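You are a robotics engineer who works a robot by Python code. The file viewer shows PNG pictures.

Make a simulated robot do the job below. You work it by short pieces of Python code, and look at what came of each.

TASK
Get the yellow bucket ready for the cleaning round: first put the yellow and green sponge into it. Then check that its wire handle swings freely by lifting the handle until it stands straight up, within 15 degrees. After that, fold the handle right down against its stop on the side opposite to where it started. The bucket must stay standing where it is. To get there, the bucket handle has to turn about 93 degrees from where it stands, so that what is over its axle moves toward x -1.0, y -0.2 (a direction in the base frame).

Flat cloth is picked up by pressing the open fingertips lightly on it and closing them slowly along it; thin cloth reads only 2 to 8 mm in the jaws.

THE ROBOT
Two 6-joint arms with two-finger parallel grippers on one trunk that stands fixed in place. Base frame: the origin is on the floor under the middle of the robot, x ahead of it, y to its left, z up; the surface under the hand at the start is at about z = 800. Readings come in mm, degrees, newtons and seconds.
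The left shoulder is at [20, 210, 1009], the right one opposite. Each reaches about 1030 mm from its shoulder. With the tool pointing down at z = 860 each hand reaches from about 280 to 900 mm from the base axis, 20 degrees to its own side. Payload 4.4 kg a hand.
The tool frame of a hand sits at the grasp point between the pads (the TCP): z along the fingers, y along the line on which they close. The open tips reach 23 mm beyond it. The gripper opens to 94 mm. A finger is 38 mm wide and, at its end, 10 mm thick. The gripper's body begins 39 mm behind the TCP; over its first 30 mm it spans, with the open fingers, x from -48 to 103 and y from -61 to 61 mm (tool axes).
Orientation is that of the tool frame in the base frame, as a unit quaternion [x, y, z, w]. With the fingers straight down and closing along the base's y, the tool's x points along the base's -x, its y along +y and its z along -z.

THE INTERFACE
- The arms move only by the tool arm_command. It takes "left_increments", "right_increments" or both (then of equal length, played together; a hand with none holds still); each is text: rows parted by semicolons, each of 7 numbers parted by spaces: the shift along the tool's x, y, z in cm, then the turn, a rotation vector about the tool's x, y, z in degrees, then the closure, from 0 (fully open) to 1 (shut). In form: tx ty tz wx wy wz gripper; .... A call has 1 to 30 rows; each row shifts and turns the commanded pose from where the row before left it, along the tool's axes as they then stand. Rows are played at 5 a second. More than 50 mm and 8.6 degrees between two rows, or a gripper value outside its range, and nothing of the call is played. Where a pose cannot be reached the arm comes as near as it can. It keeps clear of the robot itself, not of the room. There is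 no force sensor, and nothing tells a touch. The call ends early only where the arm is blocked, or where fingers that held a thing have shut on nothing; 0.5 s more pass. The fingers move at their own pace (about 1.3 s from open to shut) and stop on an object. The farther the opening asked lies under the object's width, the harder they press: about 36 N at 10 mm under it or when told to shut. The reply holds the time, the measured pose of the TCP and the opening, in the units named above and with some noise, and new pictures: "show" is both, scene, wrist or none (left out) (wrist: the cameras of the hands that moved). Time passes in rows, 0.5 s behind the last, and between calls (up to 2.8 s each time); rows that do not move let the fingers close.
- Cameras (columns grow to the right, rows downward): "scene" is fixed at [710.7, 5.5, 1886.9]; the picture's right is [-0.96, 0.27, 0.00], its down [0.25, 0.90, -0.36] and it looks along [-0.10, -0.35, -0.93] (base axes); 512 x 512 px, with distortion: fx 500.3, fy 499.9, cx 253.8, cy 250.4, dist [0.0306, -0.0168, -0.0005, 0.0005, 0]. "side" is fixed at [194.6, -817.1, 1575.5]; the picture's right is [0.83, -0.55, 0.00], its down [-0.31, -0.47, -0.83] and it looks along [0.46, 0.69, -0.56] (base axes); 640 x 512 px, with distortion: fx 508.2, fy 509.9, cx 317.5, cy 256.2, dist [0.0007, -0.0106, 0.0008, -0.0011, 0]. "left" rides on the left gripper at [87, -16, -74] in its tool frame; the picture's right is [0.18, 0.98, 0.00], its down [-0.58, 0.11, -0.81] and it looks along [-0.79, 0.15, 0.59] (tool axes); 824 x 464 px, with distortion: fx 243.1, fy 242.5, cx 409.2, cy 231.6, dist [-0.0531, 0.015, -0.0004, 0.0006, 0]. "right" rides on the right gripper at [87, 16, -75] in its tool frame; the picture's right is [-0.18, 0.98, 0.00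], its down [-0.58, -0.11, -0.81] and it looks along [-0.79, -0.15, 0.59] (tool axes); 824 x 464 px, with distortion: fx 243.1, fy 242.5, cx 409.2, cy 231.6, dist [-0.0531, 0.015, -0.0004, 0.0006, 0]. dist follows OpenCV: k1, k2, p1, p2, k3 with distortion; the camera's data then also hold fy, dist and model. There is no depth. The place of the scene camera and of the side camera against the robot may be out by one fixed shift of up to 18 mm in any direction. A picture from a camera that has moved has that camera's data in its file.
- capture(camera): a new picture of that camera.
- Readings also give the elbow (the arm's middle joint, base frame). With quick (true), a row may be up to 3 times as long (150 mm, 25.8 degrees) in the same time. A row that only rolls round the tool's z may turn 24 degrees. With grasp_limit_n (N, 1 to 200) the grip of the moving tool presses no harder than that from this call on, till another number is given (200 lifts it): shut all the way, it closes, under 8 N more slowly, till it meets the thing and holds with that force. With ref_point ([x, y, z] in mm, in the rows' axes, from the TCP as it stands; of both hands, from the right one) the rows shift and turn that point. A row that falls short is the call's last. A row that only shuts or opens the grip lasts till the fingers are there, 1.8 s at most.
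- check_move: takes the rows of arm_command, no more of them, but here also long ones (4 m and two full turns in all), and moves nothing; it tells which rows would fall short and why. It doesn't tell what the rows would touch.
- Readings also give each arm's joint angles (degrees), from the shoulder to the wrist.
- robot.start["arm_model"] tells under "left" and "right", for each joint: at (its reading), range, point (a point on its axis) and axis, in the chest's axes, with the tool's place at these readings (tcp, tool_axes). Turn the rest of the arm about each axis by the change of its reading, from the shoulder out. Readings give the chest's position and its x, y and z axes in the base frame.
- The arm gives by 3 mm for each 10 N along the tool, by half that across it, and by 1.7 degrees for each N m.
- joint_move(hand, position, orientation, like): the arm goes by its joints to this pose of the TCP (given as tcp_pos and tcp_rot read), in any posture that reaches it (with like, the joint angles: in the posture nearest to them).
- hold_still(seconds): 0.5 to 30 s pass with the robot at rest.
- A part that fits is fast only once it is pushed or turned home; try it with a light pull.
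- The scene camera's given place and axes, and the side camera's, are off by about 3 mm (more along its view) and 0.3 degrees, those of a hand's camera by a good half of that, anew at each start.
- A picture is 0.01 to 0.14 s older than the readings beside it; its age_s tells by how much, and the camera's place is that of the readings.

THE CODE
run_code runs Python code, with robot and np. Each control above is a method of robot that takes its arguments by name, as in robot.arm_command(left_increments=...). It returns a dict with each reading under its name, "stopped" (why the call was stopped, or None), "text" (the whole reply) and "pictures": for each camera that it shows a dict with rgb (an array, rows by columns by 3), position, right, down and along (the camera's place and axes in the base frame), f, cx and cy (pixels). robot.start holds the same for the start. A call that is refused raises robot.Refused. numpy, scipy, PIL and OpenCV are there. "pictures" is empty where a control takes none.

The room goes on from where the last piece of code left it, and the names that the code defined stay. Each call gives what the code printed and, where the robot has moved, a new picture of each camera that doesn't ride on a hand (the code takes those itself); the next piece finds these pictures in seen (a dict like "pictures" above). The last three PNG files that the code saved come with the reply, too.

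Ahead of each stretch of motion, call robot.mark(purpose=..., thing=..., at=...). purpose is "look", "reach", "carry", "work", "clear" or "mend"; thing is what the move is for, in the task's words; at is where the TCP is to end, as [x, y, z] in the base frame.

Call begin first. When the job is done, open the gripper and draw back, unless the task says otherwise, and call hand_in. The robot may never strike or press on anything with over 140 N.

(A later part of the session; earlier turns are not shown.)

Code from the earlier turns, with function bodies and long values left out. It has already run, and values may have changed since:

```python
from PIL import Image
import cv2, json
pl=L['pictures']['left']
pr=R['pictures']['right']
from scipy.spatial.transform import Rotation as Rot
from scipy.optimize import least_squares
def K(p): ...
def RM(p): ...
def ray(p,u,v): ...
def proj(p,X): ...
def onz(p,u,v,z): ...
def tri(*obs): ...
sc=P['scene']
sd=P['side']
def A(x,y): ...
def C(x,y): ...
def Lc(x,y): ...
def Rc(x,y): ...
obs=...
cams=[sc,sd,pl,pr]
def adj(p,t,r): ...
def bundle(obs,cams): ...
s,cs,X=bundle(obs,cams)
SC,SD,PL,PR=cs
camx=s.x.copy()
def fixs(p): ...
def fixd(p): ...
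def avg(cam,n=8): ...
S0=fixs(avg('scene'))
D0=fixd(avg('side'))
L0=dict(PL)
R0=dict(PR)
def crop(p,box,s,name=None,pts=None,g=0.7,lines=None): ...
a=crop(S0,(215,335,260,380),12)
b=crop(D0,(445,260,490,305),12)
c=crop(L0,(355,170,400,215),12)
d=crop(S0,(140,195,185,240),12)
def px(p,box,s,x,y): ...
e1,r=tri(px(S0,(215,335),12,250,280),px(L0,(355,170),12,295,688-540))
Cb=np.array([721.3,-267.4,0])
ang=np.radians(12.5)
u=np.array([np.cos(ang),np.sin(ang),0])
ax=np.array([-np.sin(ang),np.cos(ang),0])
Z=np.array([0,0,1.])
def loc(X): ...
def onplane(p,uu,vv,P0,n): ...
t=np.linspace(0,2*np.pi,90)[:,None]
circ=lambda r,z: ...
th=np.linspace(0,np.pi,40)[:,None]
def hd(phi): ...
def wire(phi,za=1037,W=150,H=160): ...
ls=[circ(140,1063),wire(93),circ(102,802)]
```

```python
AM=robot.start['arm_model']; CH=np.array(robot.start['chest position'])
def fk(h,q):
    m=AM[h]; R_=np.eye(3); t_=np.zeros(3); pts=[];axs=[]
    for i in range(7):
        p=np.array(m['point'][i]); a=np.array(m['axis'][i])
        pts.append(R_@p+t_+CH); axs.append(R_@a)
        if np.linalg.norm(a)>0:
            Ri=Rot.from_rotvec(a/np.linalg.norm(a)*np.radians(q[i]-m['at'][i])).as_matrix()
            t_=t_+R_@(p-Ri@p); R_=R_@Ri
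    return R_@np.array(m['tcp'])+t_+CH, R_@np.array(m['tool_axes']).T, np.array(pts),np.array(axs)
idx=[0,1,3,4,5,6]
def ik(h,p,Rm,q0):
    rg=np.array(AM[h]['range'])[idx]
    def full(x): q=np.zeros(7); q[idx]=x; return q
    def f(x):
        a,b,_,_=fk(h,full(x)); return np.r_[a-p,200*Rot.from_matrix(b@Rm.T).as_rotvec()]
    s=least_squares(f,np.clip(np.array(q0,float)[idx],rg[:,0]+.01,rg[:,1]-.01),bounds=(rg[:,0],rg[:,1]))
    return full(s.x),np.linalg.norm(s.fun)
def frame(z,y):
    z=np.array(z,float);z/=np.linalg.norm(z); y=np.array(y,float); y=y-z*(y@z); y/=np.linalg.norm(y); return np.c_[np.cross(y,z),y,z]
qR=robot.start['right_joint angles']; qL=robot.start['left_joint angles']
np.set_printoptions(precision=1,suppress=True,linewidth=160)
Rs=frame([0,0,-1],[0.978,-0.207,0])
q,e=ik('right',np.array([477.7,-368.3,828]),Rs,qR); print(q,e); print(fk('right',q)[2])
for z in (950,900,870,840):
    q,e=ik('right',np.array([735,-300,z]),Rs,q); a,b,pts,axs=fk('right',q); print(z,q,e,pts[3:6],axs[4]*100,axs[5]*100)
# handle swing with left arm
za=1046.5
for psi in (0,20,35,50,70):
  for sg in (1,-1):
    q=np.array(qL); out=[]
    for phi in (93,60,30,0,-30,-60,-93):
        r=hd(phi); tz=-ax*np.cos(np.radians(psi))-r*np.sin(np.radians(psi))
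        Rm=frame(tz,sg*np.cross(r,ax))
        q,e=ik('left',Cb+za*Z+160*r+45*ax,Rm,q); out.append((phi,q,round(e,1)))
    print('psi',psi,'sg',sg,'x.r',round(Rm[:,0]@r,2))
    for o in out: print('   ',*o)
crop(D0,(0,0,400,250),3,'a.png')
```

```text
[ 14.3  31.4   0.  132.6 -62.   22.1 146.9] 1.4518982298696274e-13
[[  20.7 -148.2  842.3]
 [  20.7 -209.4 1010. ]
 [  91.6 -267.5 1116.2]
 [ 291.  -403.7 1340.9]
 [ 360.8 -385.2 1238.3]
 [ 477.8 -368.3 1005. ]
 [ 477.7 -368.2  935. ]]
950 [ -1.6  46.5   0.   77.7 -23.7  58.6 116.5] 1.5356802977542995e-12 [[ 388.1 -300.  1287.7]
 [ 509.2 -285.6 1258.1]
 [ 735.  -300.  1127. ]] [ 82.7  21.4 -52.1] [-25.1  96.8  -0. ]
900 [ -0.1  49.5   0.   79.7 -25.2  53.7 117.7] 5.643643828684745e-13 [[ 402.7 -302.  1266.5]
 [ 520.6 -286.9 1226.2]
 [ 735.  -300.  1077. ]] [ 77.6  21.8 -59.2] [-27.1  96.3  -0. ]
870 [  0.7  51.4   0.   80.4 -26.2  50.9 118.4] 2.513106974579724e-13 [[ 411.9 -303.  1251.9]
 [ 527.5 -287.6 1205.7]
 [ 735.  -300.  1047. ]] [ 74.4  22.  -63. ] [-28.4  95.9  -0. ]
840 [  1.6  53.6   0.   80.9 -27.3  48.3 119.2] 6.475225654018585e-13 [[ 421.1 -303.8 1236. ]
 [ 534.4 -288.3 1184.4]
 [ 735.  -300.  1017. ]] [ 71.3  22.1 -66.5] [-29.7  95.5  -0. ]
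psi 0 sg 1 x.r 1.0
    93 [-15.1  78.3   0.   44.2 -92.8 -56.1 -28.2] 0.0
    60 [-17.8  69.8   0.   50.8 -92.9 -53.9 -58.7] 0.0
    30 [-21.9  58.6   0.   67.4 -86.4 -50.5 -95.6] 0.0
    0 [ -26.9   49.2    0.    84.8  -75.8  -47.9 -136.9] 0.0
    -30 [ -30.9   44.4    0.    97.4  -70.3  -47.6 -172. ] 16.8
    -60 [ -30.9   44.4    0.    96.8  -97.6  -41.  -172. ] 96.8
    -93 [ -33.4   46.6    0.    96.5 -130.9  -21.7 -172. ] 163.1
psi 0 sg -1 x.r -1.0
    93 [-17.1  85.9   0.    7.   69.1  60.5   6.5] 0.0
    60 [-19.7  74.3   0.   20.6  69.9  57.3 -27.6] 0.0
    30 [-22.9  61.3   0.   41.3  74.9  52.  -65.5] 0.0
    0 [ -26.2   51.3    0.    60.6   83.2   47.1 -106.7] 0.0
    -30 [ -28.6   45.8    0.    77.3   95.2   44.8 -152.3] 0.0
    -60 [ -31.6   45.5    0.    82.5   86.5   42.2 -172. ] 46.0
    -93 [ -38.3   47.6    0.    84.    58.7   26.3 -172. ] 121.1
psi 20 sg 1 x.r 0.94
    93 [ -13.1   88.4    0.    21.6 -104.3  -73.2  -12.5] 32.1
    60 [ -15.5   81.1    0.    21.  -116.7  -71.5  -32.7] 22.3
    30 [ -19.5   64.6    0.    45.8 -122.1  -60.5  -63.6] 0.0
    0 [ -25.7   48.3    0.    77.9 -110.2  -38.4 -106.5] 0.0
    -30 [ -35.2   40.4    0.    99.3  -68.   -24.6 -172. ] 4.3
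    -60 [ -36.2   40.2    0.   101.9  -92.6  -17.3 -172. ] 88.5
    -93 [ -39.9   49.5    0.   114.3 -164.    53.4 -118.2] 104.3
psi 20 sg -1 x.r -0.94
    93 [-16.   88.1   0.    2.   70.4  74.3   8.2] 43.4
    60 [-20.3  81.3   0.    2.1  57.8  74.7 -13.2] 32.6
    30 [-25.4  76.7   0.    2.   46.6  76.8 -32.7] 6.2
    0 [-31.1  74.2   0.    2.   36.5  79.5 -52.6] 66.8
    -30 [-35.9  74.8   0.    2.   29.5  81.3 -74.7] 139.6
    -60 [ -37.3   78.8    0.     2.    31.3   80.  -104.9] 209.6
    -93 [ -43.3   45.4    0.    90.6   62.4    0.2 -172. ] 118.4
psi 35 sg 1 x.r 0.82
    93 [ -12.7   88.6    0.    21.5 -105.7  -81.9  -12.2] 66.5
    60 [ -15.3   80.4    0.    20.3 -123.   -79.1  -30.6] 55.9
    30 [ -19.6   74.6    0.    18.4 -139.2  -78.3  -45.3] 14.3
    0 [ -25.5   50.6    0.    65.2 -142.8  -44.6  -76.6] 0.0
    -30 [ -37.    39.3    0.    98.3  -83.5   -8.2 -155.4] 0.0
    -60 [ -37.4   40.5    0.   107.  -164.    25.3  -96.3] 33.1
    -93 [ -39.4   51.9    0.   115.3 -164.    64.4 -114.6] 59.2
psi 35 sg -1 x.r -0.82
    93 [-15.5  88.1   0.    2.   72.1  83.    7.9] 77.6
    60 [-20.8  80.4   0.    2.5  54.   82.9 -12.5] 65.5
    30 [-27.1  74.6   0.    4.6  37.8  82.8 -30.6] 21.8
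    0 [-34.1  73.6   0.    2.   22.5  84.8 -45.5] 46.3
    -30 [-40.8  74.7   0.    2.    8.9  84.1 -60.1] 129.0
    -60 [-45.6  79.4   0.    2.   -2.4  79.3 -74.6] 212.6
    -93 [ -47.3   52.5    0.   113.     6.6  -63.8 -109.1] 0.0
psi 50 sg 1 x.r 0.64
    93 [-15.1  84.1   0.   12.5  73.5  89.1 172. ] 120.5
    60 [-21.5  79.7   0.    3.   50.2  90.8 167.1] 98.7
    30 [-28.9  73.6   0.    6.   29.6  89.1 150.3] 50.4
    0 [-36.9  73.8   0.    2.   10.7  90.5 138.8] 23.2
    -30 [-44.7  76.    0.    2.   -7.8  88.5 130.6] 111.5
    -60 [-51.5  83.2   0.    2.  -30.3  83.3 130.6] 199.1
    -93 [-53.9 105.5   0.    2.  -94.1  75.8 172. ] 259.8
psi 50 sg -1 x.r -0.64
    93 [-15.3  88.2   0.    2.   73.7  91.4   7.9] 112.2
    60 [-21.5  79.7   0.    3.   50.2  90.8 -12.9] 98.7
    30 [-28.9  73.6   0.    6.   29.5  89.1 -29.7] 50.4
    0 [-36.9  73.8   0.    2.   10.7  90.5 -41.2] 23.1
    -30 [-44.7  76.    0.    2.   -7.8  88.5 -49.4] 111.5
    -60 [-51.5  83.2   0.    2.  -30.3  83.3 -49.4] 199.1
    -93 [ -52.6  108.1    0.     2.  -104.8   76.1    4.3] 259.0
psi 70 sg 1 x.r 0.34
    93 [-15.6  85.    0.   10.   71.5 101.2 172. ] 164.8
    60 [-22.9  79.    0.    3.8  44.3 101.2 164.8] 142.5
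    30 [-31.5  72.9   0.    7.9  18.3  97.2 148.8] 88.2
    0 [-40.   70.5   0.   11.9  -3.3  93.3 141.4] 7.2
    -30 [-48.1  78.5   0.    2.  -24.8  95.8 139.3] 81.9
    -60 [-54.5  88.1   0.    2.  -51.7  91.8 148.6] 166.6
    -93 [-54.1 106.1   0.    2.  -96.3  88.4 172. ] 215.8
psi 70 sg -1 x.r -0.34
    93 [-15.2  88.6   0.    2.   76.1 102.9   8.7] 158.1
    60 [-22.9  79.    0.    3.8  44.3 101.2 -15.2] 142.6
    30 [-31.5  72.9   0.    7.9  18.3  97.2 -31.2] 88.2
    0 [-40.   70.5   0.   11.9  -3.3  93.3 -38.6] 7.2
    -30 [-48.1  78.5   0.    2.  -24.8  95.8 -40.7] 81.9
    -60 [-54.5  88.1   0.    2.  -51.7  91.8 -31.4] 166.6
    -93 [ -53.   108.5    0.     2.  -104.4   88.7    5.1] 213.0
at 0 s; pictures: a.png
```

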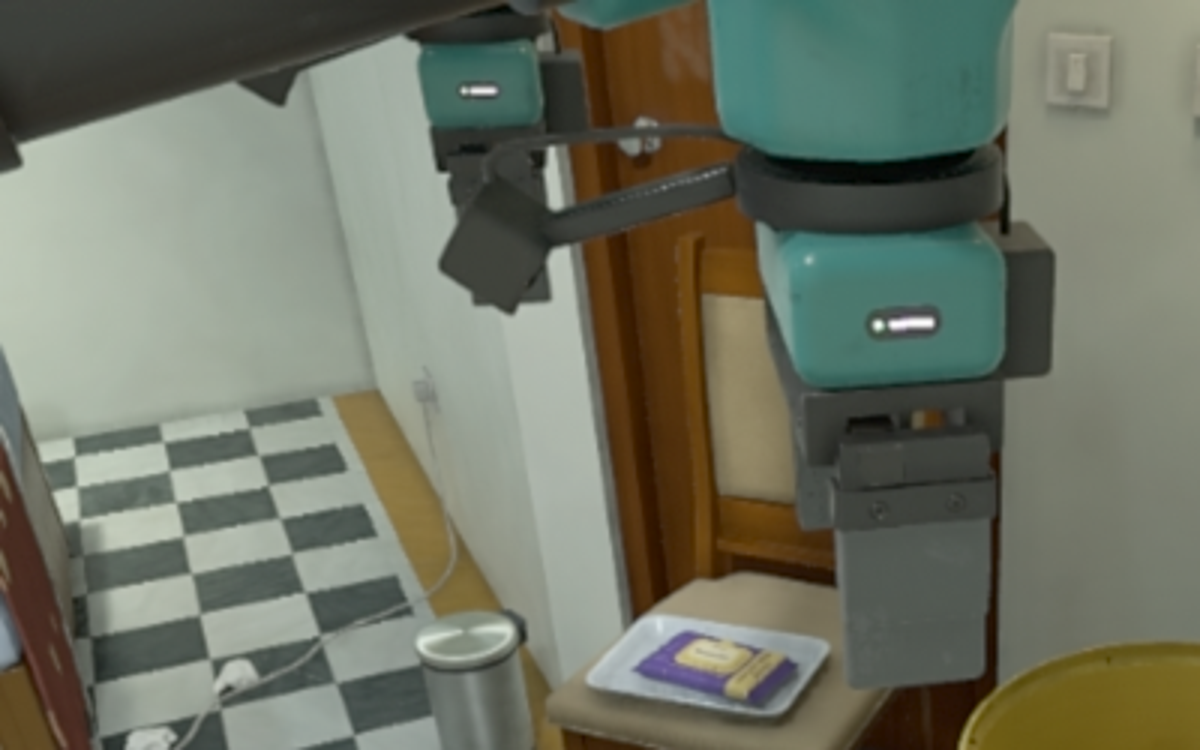

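```python
from scipy.spatial.transform import Slerp
from scipy.interpolate import PchipInterpolator, CubicSpline
ST=dict(robot.start)
def pose(h): return np.array(ST[h+'_tcp_pos'],float),Rot.from_quat(ST[h+'_tcp_rot']).as_matrix()
def rows(h,path,start=None):
    p,R_=start if start is not None else pose(h); out=[]
    for p2,R2,g in path:
        d=R_.T@(p2-p)/10; w=np.degrees(Rot.from_matrix(R_.T@R2).as_rotvec())
        assert np.linalg.norm(d)<4.99 and np.linalg.norm(w)<8.55,(d,w)
        out.append(' '.join('%.3f'%v for v in (*d,*w,g))); p,R_=p2,R2
    return '; '.join(out)
def report(r):
    for k in r:
        if k not in('pictures','text'): ST[k]=r[k]
    print('stopped',r['stopped'],'clock',r['clock'])
    for h in('left','right'): print(h,r[h+'_tcp_pos'],r[h+'_tcp_rot'],r[h+'_width'],r[h+'_joint angles'])
def go(h,path,show='wrist',**kw):
    r=robot.arm_command(**{h+'_increments':rows(h,path)},show=show,**kw); report(r); return r
def ease(n,a=0.25):
    t=np.arange(1,n+1)/n; v=1/(1-a)
    return np.where(t<a,v*t*t/(2*a),np.where(t>1-a,1-v*(1-t)**2/(2*a),v*(t-a/2)))
def sm(x): x=np.clip(x,0,1); return x*x*(3-2*x)
def rint(Ra,Rb,s): return Ra@Rot.from_rotvec(s*Rot.from_matrix(Ra.T@Rb).as_rotvec()).as_matrix()
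def bez(P_,s):
    P_=[np.array(p,float) for p in P_]
    while len(P_)>1: P_=[(1-s)*a+s*b for a,b in zip(P_,P_[1:])]
    return P_[0]
def arcl(P_,ss):
    tt=np.linspace(0,1,400); pts=np.array([bez(P_,x) for x in tt]); l=np.r_[0,np.cumsum(np.linalg.norm(np.diff(pts,axis=0),axis=1))]
    return [bez(P_,np.interp(x*l[-1],l,tt)) for x in ss]
print('spray head',tri((S0,253,129),(D0,432,397)),tri((S0,231,101),(D0,496,427)))
print('jug base',onz(S0,288,135,801))
p0,R0_=pose('right'); SP=np.array([477.7,-368.3,0])
ss=ease(14)
pp=arcl([p0,[470,-377,1250],SP+[0,0,1120],SP+[0,0,925]],ss)
path=[(p,rint(R0_,Rs,min(1,s*1.08)),0.) for p,s in zip(pp,ss)]
q=qR
for p,R_,g in path:
    q,e=ik('right',p,R_,q); _,_,pts,axs=fk('right',q); print(p,q,round(e,1),pts[5]+70*axs[5])
print(robot.check_move(right_increments=rows('right',path))['text'])
```

```text
spray head (array([ 544.6, -535.6, 1058.4]), [0.4, 0.4]) (array([ 570.9, -610.6, 1061.1]), [3.3, 3.3])
jug base [ 415.9 -666.6  801. ]
[ 405.3 -455.  1369. ] [ -2.9  -2.    0.   83.6 -20.3  98.9  22.9] 0.0 [ 405.4 -385.  1546. ]
[ 413.  -445.7 1353.9] [ -3.4  -1.7   0.   86.  -20.2  96.5  27.8] 0.0 [ 411.5 -375.7 1530.9]
[ 425.  -431.2 1327.5] [ -3.9  -1.2   0.   90.1 -20.   92.4  35.8] 0.0 [ 420.9 -361.4 1504.5]
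[ 439.2 -414.2 1290. ] [ -4.2  -0.1   0.   95.3 -20.   86.6  46.2] 0.0 [ 432.2 -344.6 1467. ]
[ 451.3 -399.7 1248.8] [ -4.    1.2   0.  100.5 -20.3  80.4  56.5] 0.0 [ 441.8 -330.4 1425.8]
[ 460.6 -388.6 1205.9] [ -3.3   2.9   0.  105.4 -20.9  74.   66.4] 0.0 [ 449.  -319.6 1382.9]
[ 467.3 -380.5 1161.9] [ -2.3   4.8   0.  110.1 -21.8  67.5  76.2] 0.0 [ 453.8 -311.9 1338.9]
[ 472.  -375.  1117.2] [ -0.9   7.1   0.  114.4 -23.1  60.9  86. ] 0.0 [ 456.6 -306.8 1294.2]
[ 474.9 -371.6 1072.1] [  0.8   9.8   0.  118.4 -25.   54.2  96. ] 0.0 [ 457.5 -303.8 1249.1]
[ 476.6 -369.6 1026.9] [  2.7  13.    0.  122.  -27.7  47.6 106.5] 0.0 [ 456.6 -302.5 1203.9]
[ 477.4 -368.6  983.2] [  4.7  16.4   0.  125.  -31.2  41.2 117.3] 0.0 [ 454.1 -302.7 1160.2]
[ 477.6 -368.4  950.9] [  6.3  19.2   0.  127.  -34.8  36.7 124.4] 0.0 [ 451.  -303.7 1127.9]
[ 477.7 -368.3  931.5] [  7.3  21.    0.  128.1 -37.4  34.  126.5] 0.0 [ 448.6 -304.7 1108.5]
[ 477.7 -368.3  925. ] [  7.7  21.6   0.  128.5 -38.4  33.2 127.3] 0.0 [ 447.8 -305.1 1102. ]
every row is in reach
at 0 s; pictures: scene, side
```

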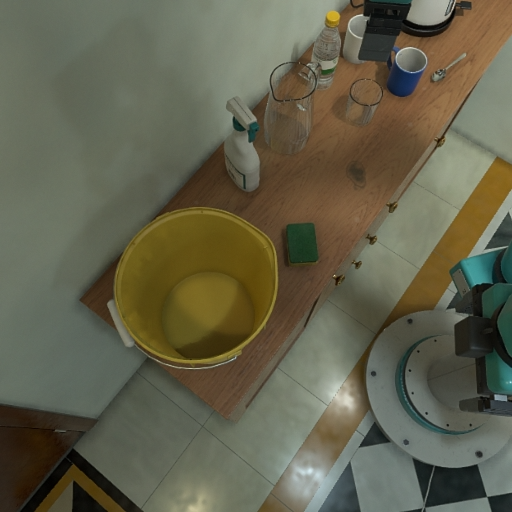

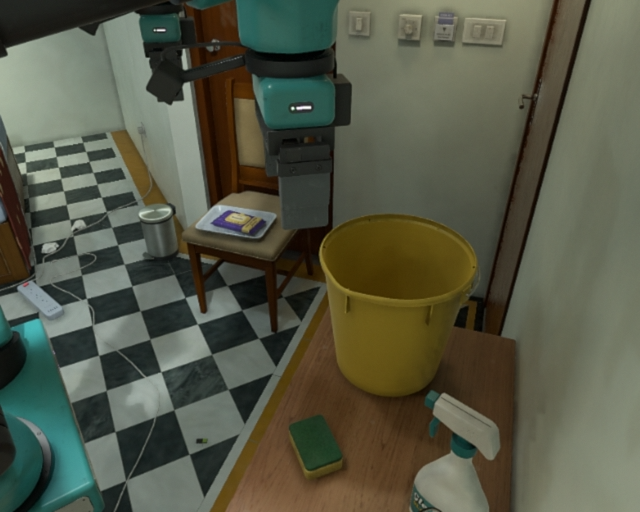

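```python
robot.mark(purpose='reach',thing='yellow and green sponge',at=[478,-368,833])
r=go('right',path)
w1=r['pictures']['right']
sp=np.array([X[k] for k in('s1','s2','s3','s4','s1')])
crop(w1,(0,0,824,464),2,'a.png',lines=[sp,circ(137,1065),circ(102,802)])
```

```text
stopped None clock 3.3
left [448.9, -12.8, 1355.2] [0.19, 0.982, 0.0, 0.001] 94.0 [-49.0, 20.1, 0.0, 80.1, -13.0, 95.0, 27.7]
right [479.1, -368.4, 924.1] [0.777, 0.63, 0.001, -0.001] 93.9 [7.7, 21.8, 0.0, 128.0, -37.7, 33.5, 126.7]
code4:20: RuntimeWarning: invalid value encountered in cast
  for l in lines: cv2.polylines(a,[np.round(tr(l)).astype(np.int32)],False,(0,255,255),1,cv2.LINE_AA)
at 3 s; pictures: scene, side, a.png
```

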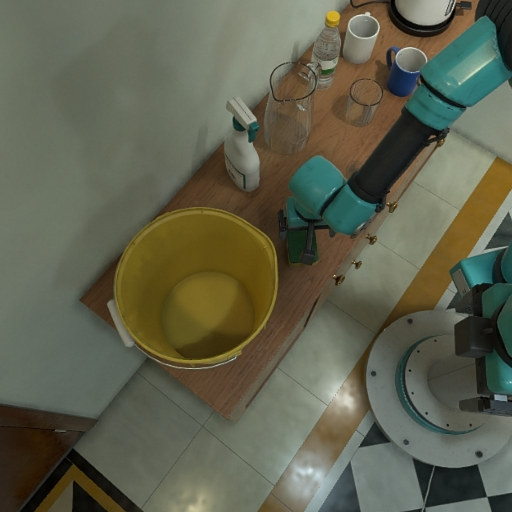

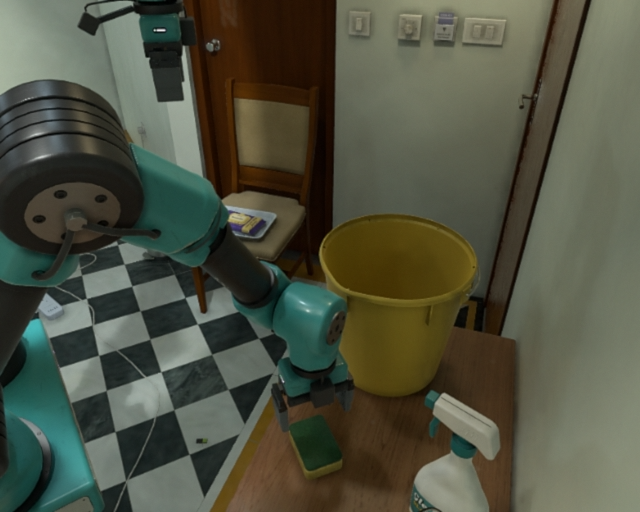

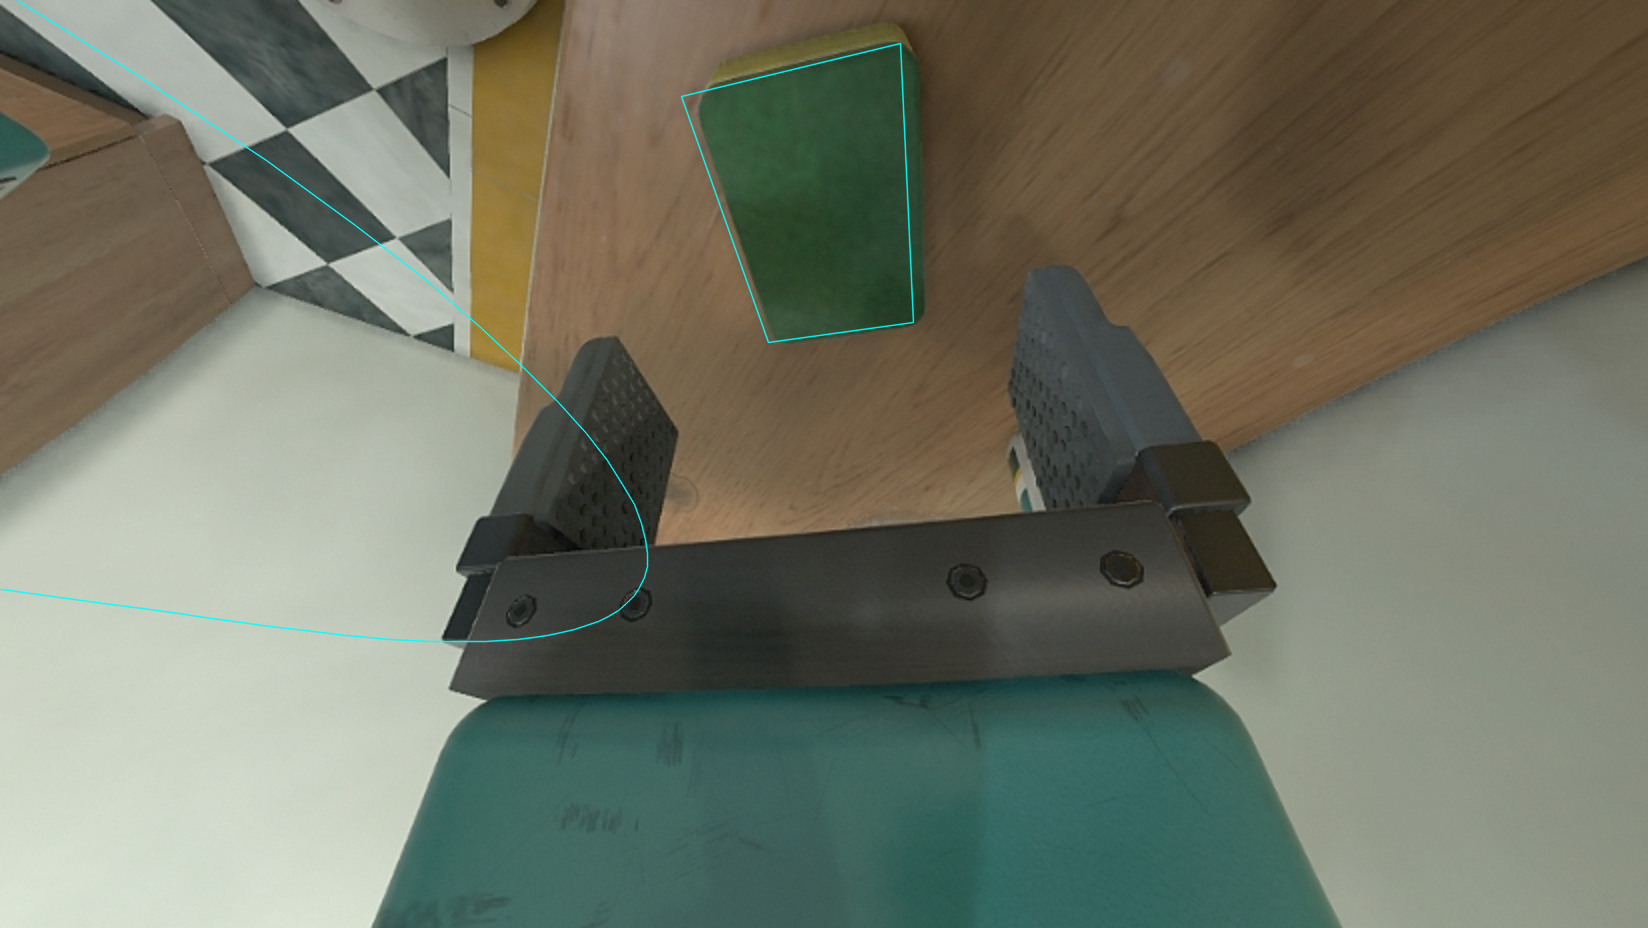

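```python
S1=fixs(avg('scene')); D1=fixd(avg('side')); W1=avg('right',4); L1=avg('left',4)
print(W1['position'],w1['position'])
rr=robot.capture(camera='right'); print({k:v for k,v in rr.items() if k!='pictures'})
def box(x,y,z):
    ls=[]
    for zz in z: ls.append(np.array([[x[0],y[0],zz],[x[1],y[0],zz],[x[1],y[1],zz],[x[0],y[1],zz],[x[0],y[0],zz]],float))
    for xx in x:
        for yy in y: ls.append(np.array([[xx,yy,z[0]],[xx,yy,z[1]]],float))
    return ls
def gl(h,w=94):
    p,R_=pose(h); ls=box((-19,19),(w/2,w/2+10),(-25,23))+box((-19,19),(-w/2,-w/2-10),(-25,23))
    return [l@R_.T+p for l in ls]
def arm(h):
    _,_,pts,axs=fk(h,ST[h+'_joint angles']); return [np.array([pts[3],pts[4],pts[5]+70*axs[5],pts[5],pts[6]])]
crop(S1,(260,130,420,280),7,'a.png',lines=gl('right')+arm('right')+[sp])
crop(D1,(220,250,380,490),5,'b.png',lines=gl('right')+arm('right')+[sp])
crop(D0,(130,20,380,250),5,'c.png')
for c in [(695,92),(915,42),(926,322),(777,343)]: print(onz(*px(W1,(0,0),2,*c),830))
```

```text
[ 512.2 -287.7  999.4] [ 512.2 -287.7  999.4]
{'stopped': None, 'text': 'taken', 'taken': ''}
[ 460.3 -316.4  830. ]
[ 522.5 -329.8  830. ]
[ 503.9 -423.6  830. ]
[ 440.7 -409.7  830. ]
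at 3 s; pictures: a.png, b.png, c.png
```

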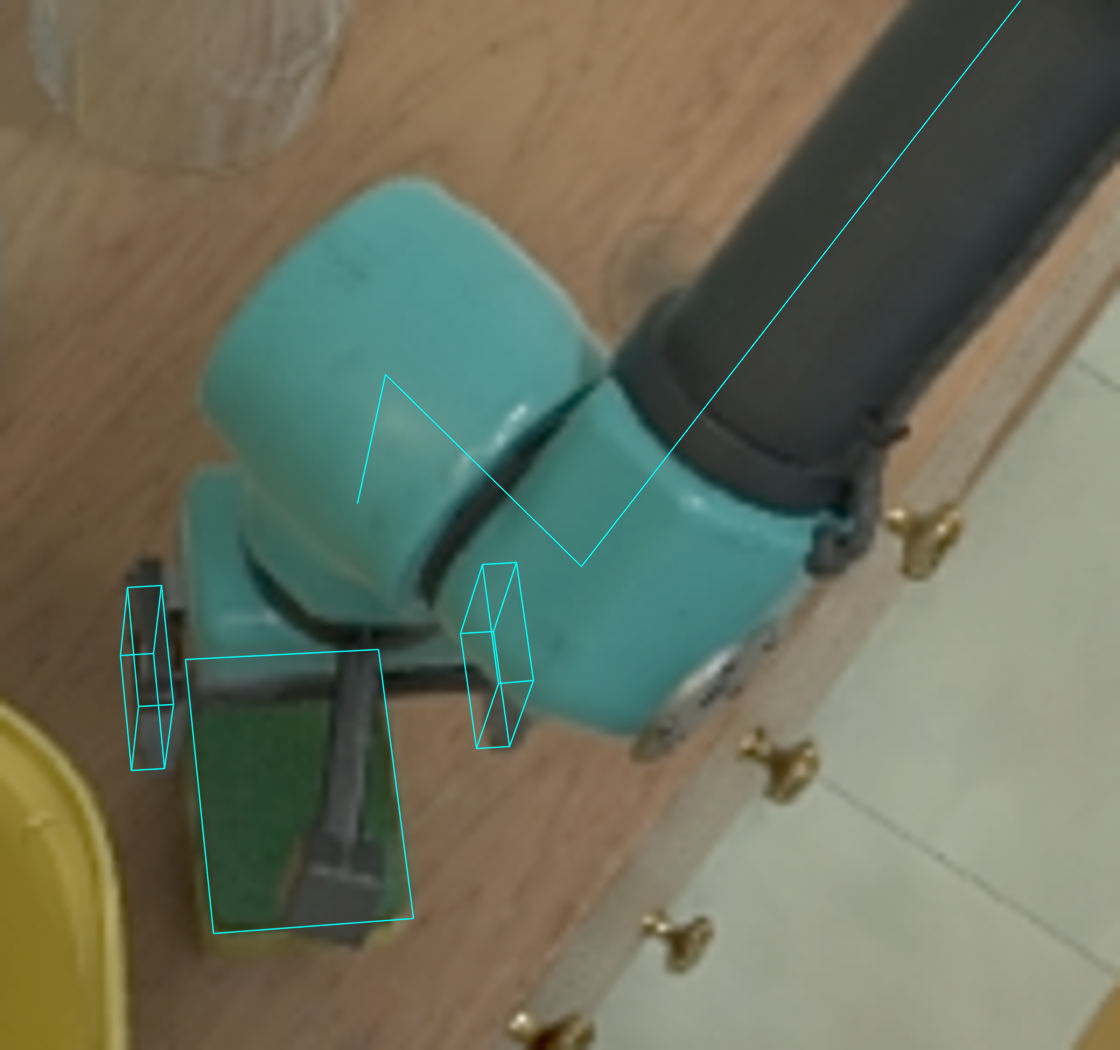

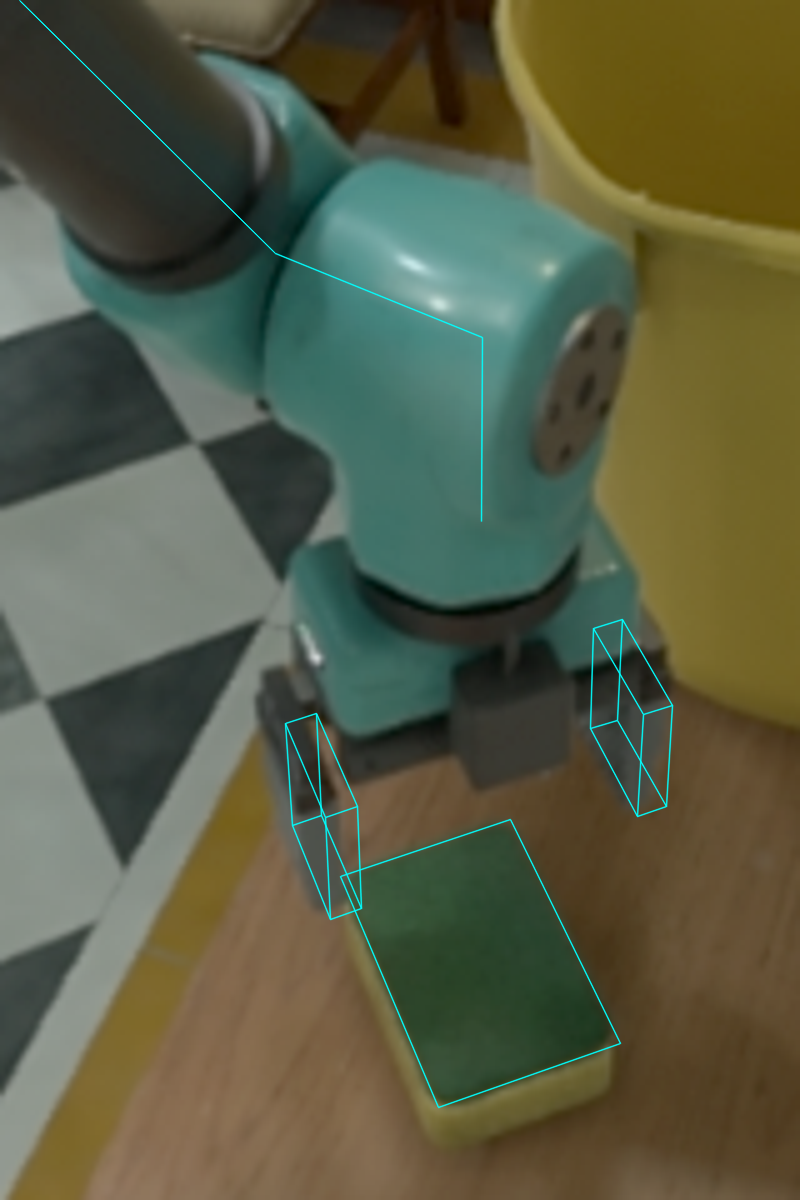

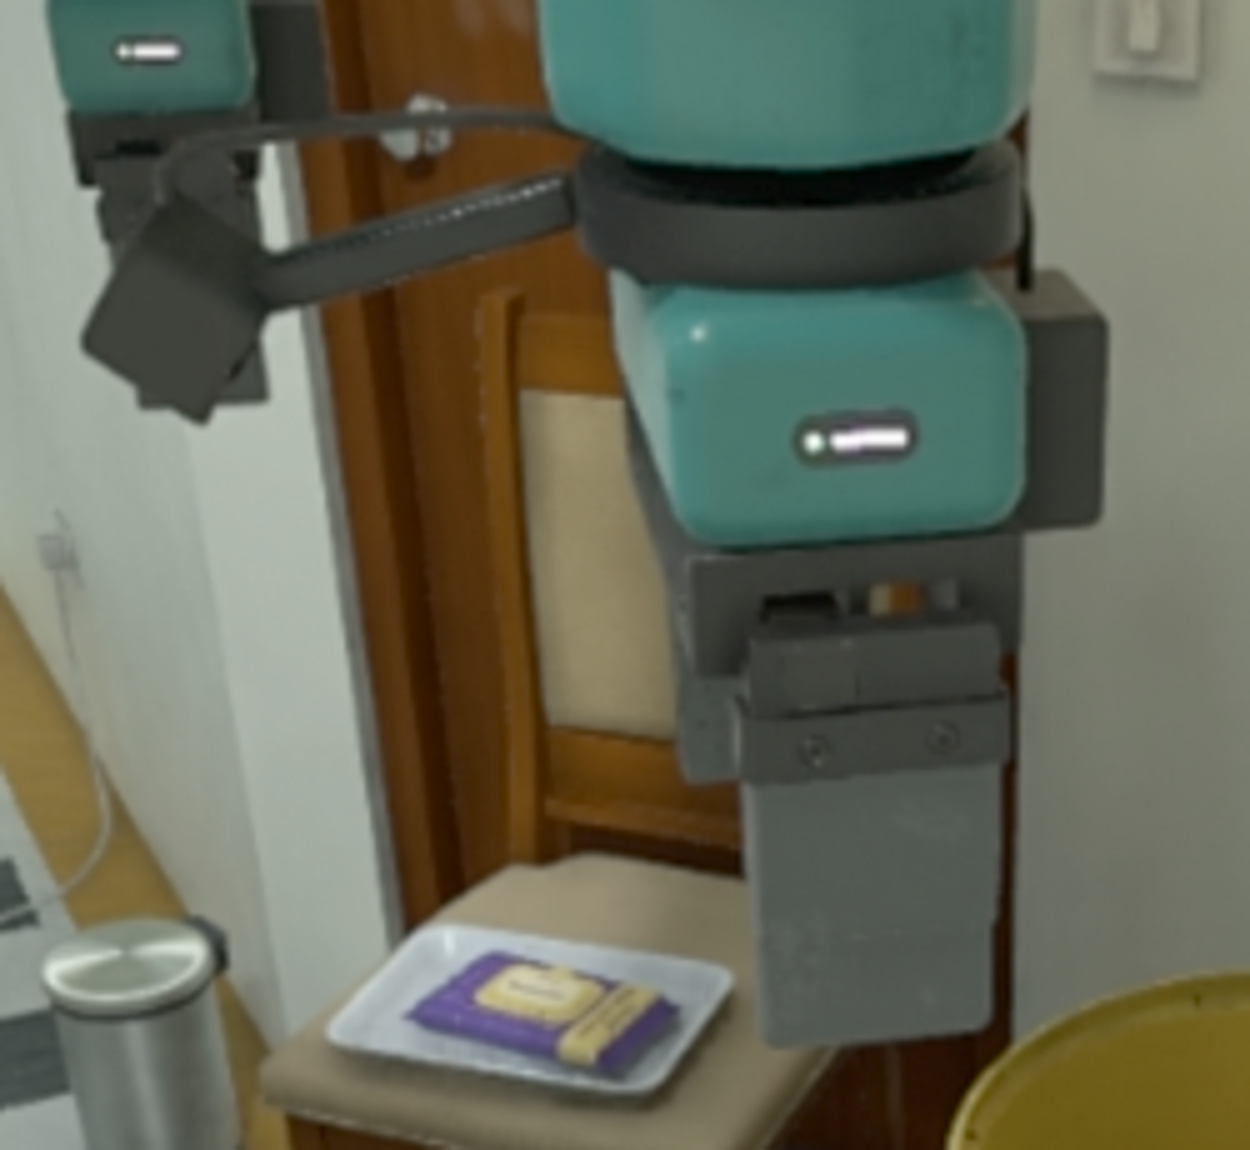

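```python
p0,R0_=pose('right'); G=np.array([481.5,-369.7,833.])
path=[(p0+(G-p0)*s,rint(R0_,Rs,s),0.1*s) for s in ease(5,.4)]+[(G,Rs,1.)]
r=go('right',path,grasp_limit_n=10)
crop(r['pictures']['right'],(0,0,824,464),1,'a.png');
```

```text
stopped None clock 7.3
left [448.9, -12.8, 1355.2] [0.19, 0.982, 0.0, 0.001] 94.0 [-49.0, 20.1, 0.0, 80.1, -13.0, 95.0, 27.7]
right [482.5, -370.4, 832.5] [0.777, 0.629, 0.001, 0.001] 54.0 [13.7, 31.0, 0.0, 131.5, -58.8, 22.9, 144.1]
at 7 s; pictures: scene, side, a.png
```

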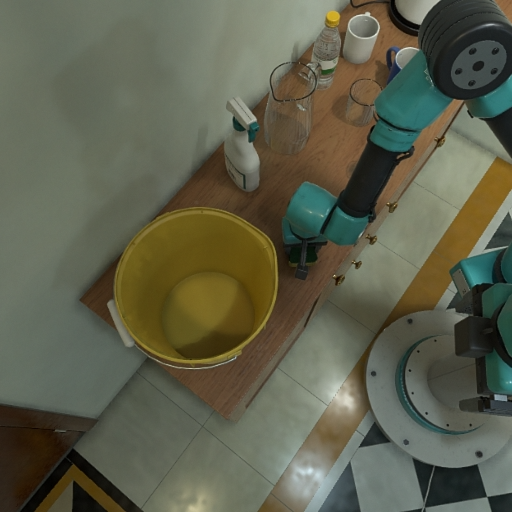

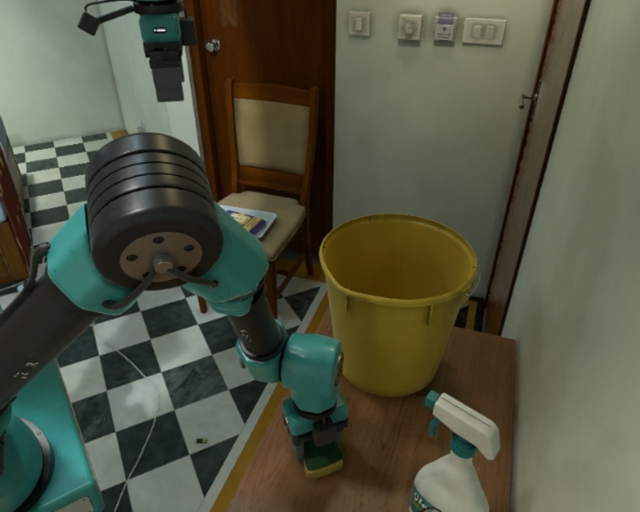

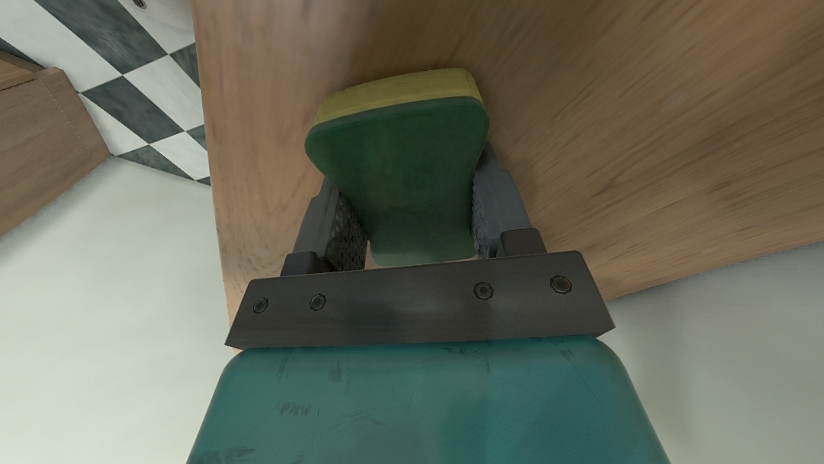

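```python
from scipy.optimize import minimize
# spout outline from the scene picture (outer edge), at rim height
for c in [(800,170),(845,200),(880,228),(905,252),(922,280),(933,320),(938,380),(940,440),(560,84),(123,480),(510,865)]:
    l=loc(onz(*px(S0,(90,190),5,*c),1063)); print(l,round(np.hypot(l[0],l[1]),1))
def boxpts(x,y,z,n=4): return np.array(np.meshgrid(np.linspace(*x,n),np.linspace(*y,n),np.linspace(*z,n))).reshape(3,-1).T
def cyl(a,b,r,n=8):
    d=(b-a)/np.linalg.norm(b-a); e1=np.cross(d,[.3,.5,.81]); e1/=np.linalg.norm(e1); e2=np.cross(d,e1)
    tt=np.linspace(0,2*np.pi,24,endpoint=False)[:,None]
    return np.vstack([a+(b-a)*s+r*(np.cos(tt)*e1+np.sin(tt)*e2) for s in np.linspace(0,1,n)])
def parts(h,p,R_,q,w):
    _,_,pts,axs=fk(h,q); W=p-177*R_[:,2]; a6=axs[5]; E=W+70*a6; fd=(pts[4]-E); fd/=np.linalg.norm(fd)
    T=lambda x:x@R_.T+p; cy=16 if h=='right' else -16
    return dict(fing=T(np.vstack([boxpts((-19,19),(s*w/2,s*(w/2+13)),(-39,23),5) for s in(1,-1)])),
      body=T(np.vstack([boxpts((-30,30),(-50,50),(-100,-39),6),boxpts((-48,-30),(-18,18),(-95,-55))])),
      cam=T(boxpts((78,110),(cy-14,cy+16),(-96,-64))),neck=cyl(p-100*R_[:,2],W,38),
      wrist=cyl(W-38*a6,W+120*a6,40),fore=np.vstack([cyl(E,E+70*fd,37),cyl(E+70*fd,E+200*fd,32,20),cyl(E+200*fd,E+300*fd,48)]),
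      cable=cyl(E+50*a6,E+44*a6+70*fd,6))
def segd(P2,a,b):
    a=np.array(a,float);b=np.array(b,float); s=np.clip((P2-a)@(b-a)/((b-a)@(b-a)),0,1); return np.linalg.norm(P2-a-s[:,None]*(b-a),axis=1)
Cb2=Cb+[2,-1,0]
def cl(Pn):
    P2=np.c_[np.linalg.norm((Pn-Cb2)[:,:2],axis=1),Pn[:,2]]
    return (np.minimum(segd(P2,(101,801),(128,1050)),segd(P2,(128,1050),(132,1063)))-3).min()
def ev(x,z=843):
    R_=Rot.from_rotvec(np.radians([x[2],x[3],0])).as_matrix()@Rs; p=Cb2+[x[0],x[1],z]
    q,e=ik('right',p,R_,[1.6,53.6,0,80.9,-27.3,48.3,119.2]); d=parts('right',p,R_,q,78)
    d['sponge']=boxpts((-48,48),(-32,32),(3,32))@R_.T+p
    return {k:round(float(cl(v)),1) for k,v in d.items()},round(float(d['sponge'][:,2].min()),1)
for x in ([14,-22,0,0],[20,-25,0,0],[20,-30,0,0],[14,-22,2,3],[12,-20,3,4],[10,-18,4,5],[15,-20,3,3]): print(x,ev(x))
```

```text
[-129.7  -48.4 1063. ] 138.4
[-138.1  -30.6 1063. ] 141.5
[-143.8  -15.3 1063. ] 144.6
[-147.1   -3.1 1063. ] 147.1
[-147.2    8.9 1063. ] 147.4
[-143.2   23.8 1063. ] 145.2
[-133.9   43.9 1063. ] 140.9
[-123.9   63.1 1063. ] 139.0
[ -69.8 -119.4 1063. ] 138.3
[ 125.8  -56.  1063. ] 137.7
[  66.9  122.  1063. ] 139.2
[14, -22, 0, 0] ({'fing': 20.2, 'body': 22.8, 'cam': 5.2, 'neck': 49.0, 'wrist': 15.5, 'fore': 16.9, 'cable': 20.7, 'sponge': 15.5}, 811.0)
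[20, -25, 0, 0] ({'fing': 13.7, 'body': 16.6, 'cam': 3.3, 'neck': 43.2, 'wrist': 17.1, 'fore': 19.7, 'cable': 24.8, 'sponge': 10.2}, 811.0)
[20, -30, 0, 0] ({'fing': 10.5, 'body': 12.9, 'cam': 6.8, 'neck': 39.2, 'wrist': 21.8, 'fore': 20.2, 'cable': 29.5, 'sponge': 5.8}, 811.0)
[14, -22, 2, 3] ({'fing': 21.4, 'body': 20.2, 'cam': 4.7, 'neck': 43.0, 'wrist': 18.2, 'fore': 23.7, 'cable': 28.1, 'sponge': 17.0}, 808.1)
[12, -20, 3, 4] ({'fing': 24.7, 'body': 22.0, 'cam': 4.7, 'neck': 43.3, 'wrist': 18.4, 'fore': 25.2, 'cable': 29.2, 'sponge': 20.3}, 806.8)
[10, -18, 4, 5] ({'fing': 27.8, 'body': 23.6, 'cam': 4.7, 'neck': 43.6, 'wrist': 18.5, 'fore': 26.6, 'cable': 30.2, 'sponge': 23.6}, 805.6)
[15, -20, 3, 3] ({'fing': 22.1, 'body': 20.4, 'cam': 3.5, 'neck': 42.6, 'wrist': 18.5, 'fore': 25.1, 'cable': 29.2, 'sponge': 18.8}, 807.2)
at 7 s; pictures: none, as the robot has not moved
```

```python
def mkpose(x,z): return Cb2+[x[0],x[1],z],Rot.from_rotvec(np.radians([x[2],x[3],0])).as_matrix()@Rot.from_euler('z',x[4],degrees=True).as_matrix()@Rs
def evp(p,R_,w=78):
    q,e=ik('right',p,R_,[1.6,53.6,0,80.9,-27.3,48.3,100]); d=parts('right',p,R_,q,w)
    d['sponge']=boxpts((-48,48),(-32,32),(3,32))@R_.T+p
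    return {k:round(float(cl(v)),1) for k,v in d.items()},round(float(d['sponge'][:,2].min()),1)
best=[]
for yaw in (20,35,50,65):
  for ox in (14,18,22,26):
    for oy in (-14,-18,-22,-26):
        x=[ox,oy,2.5,0.5,yaw]; d,zm=evp(*mkpose(x,843)); best.append((min(d.values()),x,d,zm))
best.sort(key=lambda b:-b[0])
for b in best[:8]: print(b)
```

```text
(18.5, [14, -22, 2.5, 0.5, 50], {'fing': 30.0, 'body': 28.0, 'cam': 23.7, 'neck': 44.7, 'wrist': 22.0, 'fore': 20.9, 'cable': 28.8, 'sponge': 18.5}, 808.5)
(18.3, [14, -18, 2.5, 0.5, 50], {'fing': 33.4, 'body': 32.0, 'cam': 20.0, 'neck': 48.1, 'wrist': 18.3, 'fore': 20.5, 'cable': 24.9, 'sponge': 22.0}, 808.5)
(18.3, [14, -18, 2.5, 0.5, 65], {'fing': 29.7, 'body': 28.3, 'cam': 20.7, 'neck': 48.1, 'wrist': 18.3, 'fore': 20.5, 'cable': 24.9, 'sponge': 20.5}, 808.5)
(17.8, [14, -22, 2.5, 0.5, 35], {'fing': 28.4, 'body': 27.7, 'cam': 21.0, 'neck': 44.7, 'wrist': 22.0, 'fore': 20.9, 'cable': 28.8, 'sponge': 17.8}, 808.7)
(17.2, [18, -18, 2.5, 0.5, 50], {'fing': 29.4, 'body': 29.3, 'cam': 21.1, 'neck': 45.8, 'wrist': 17.2, 'fore': 22.2, 'cable': 25.5, 'sponge': 18.5}, 808.5)
(17.2, [18, -18, 2.5, 0.5, 65], {'fing': 29.7, 'body': 27.7, 'cam': 23.1, 'neck': 45.8, 'wrist': 17.2, 'fore': 22.2, 'cable': 25.5, 'sponge': 18.7}, 808.5)
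(17.1, [14, -18, 2.5, 0.5, 35], {'fing': 29.3, 'body': 29.3, 'cam': 17.1, 'neck': 48.1, 'wrist': 18.3, 'fore': 20.5, 'cable': 24.9, 'sponge': 20.3}, 808.7)
(16.9, [18, -18, 2.5, 0.5, 35], {'fing': 25.4, 'body': 25.5, 'cam': 16.9, 'neck': 45.8, 'wrist': 17.2, 'fore': 22.2, 'cable': 25.5, 'sponge': 17.1}, 808.7)
at 7 s; pictures: none, as the robot has not moved
```

```python
def poly(way,rad):
    way=[np.array(w,float) for w in way]; pts=[way[0]]
    for i in range(1,len(way)-1):
        a,b,c=way[i-1:i+2]; r_=rad[i-1] if hasattr(rad,'__len__') else rad
        p1=b+(a-b)/np.linalg.norm(a-b)*r_; p2=b+(c-b)/np.linalg.norm(c-b)*r_
        pts+=[bez([p1,b,p2],s) for s in np.linspace(0,1,40)]
    pts.append(way[-1]); pts=np.array(pts); l=np.r_[0,np.cumsum(np.linalg.norm(np.diff(pts,axis=0),axis=1))]
    return (lambda s: np.array([np.interp(s*l[-1],l,pts[:,k]) for k in range(3)])),l[-1]
PF,RF=mkpose([14,-21,2.5,0.5,48],843)
p0,R0_=pose('right')
f_,Ln=poly([p0,[p0[0],p0[1],1145],[PF[0],PF[1],1145],[PF[0],PF[1],925]],[105,105]); print(Ln)
path=[(f_(s),rint(R0_,RF,sm((s-.1)/.65)),1.) for s in ease(22,.18)]
q=ST['right_joint angles']; mins=[]
for p,R_,g in path:
    q,e=ik('right',p,R_,q); d=parts('right',p,R_,q,54); d['sponge']=boxpts((-48,48),(-32,32),(3,32),6)@R_.T+p
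    mins.append(min(cl(v) for v in d.values()))
print(np.array(mins)); txt=robot.check_move(right_increments=rows('right',path))['text']; print(txt)
if min(mins)>20 and 'every row' in txt:
    robot.mark(purpose='carry',thing='yellow and green sponge',at=[round(float(v)) for v in PF])
    r=go('right',path); w2=r['pictures']['right']
    crop(w2,(0,0,824,464),2,'a.png',lines=[circ(100,805)])
    S2=fixs(avg('scene',3)); crop(S2,(90,160,330,390),4,'b.png',lines=arm('right'))
```

```text
720.7192818978392
[68.1 66.4 63.7 60.  56.  60.1 69.3 79.  68.7 57.8 47.6 45.9 45.  46.4 48.  45.  41.7 37.4 33.6 30.8 29.2 28.7]
every row is in reach
stopped None clock 12.0
left [449.0, -12.8, 1355.2] [0.19, 0.982, 0.0, 0.001] 94.0 [-49.0, 20.1, 0.0, 80.1, -13.0, 95.0, 27.7]
right [734.2, -288.6, 924.5] [0.453, 0.891, 0.014, -0.014] 52.5 [-1.4, 48.5, 0.0, 77.3, -21.4, 57.3, 67.6]
at 12 s; pictures: scene, side, a.png, b.png
```

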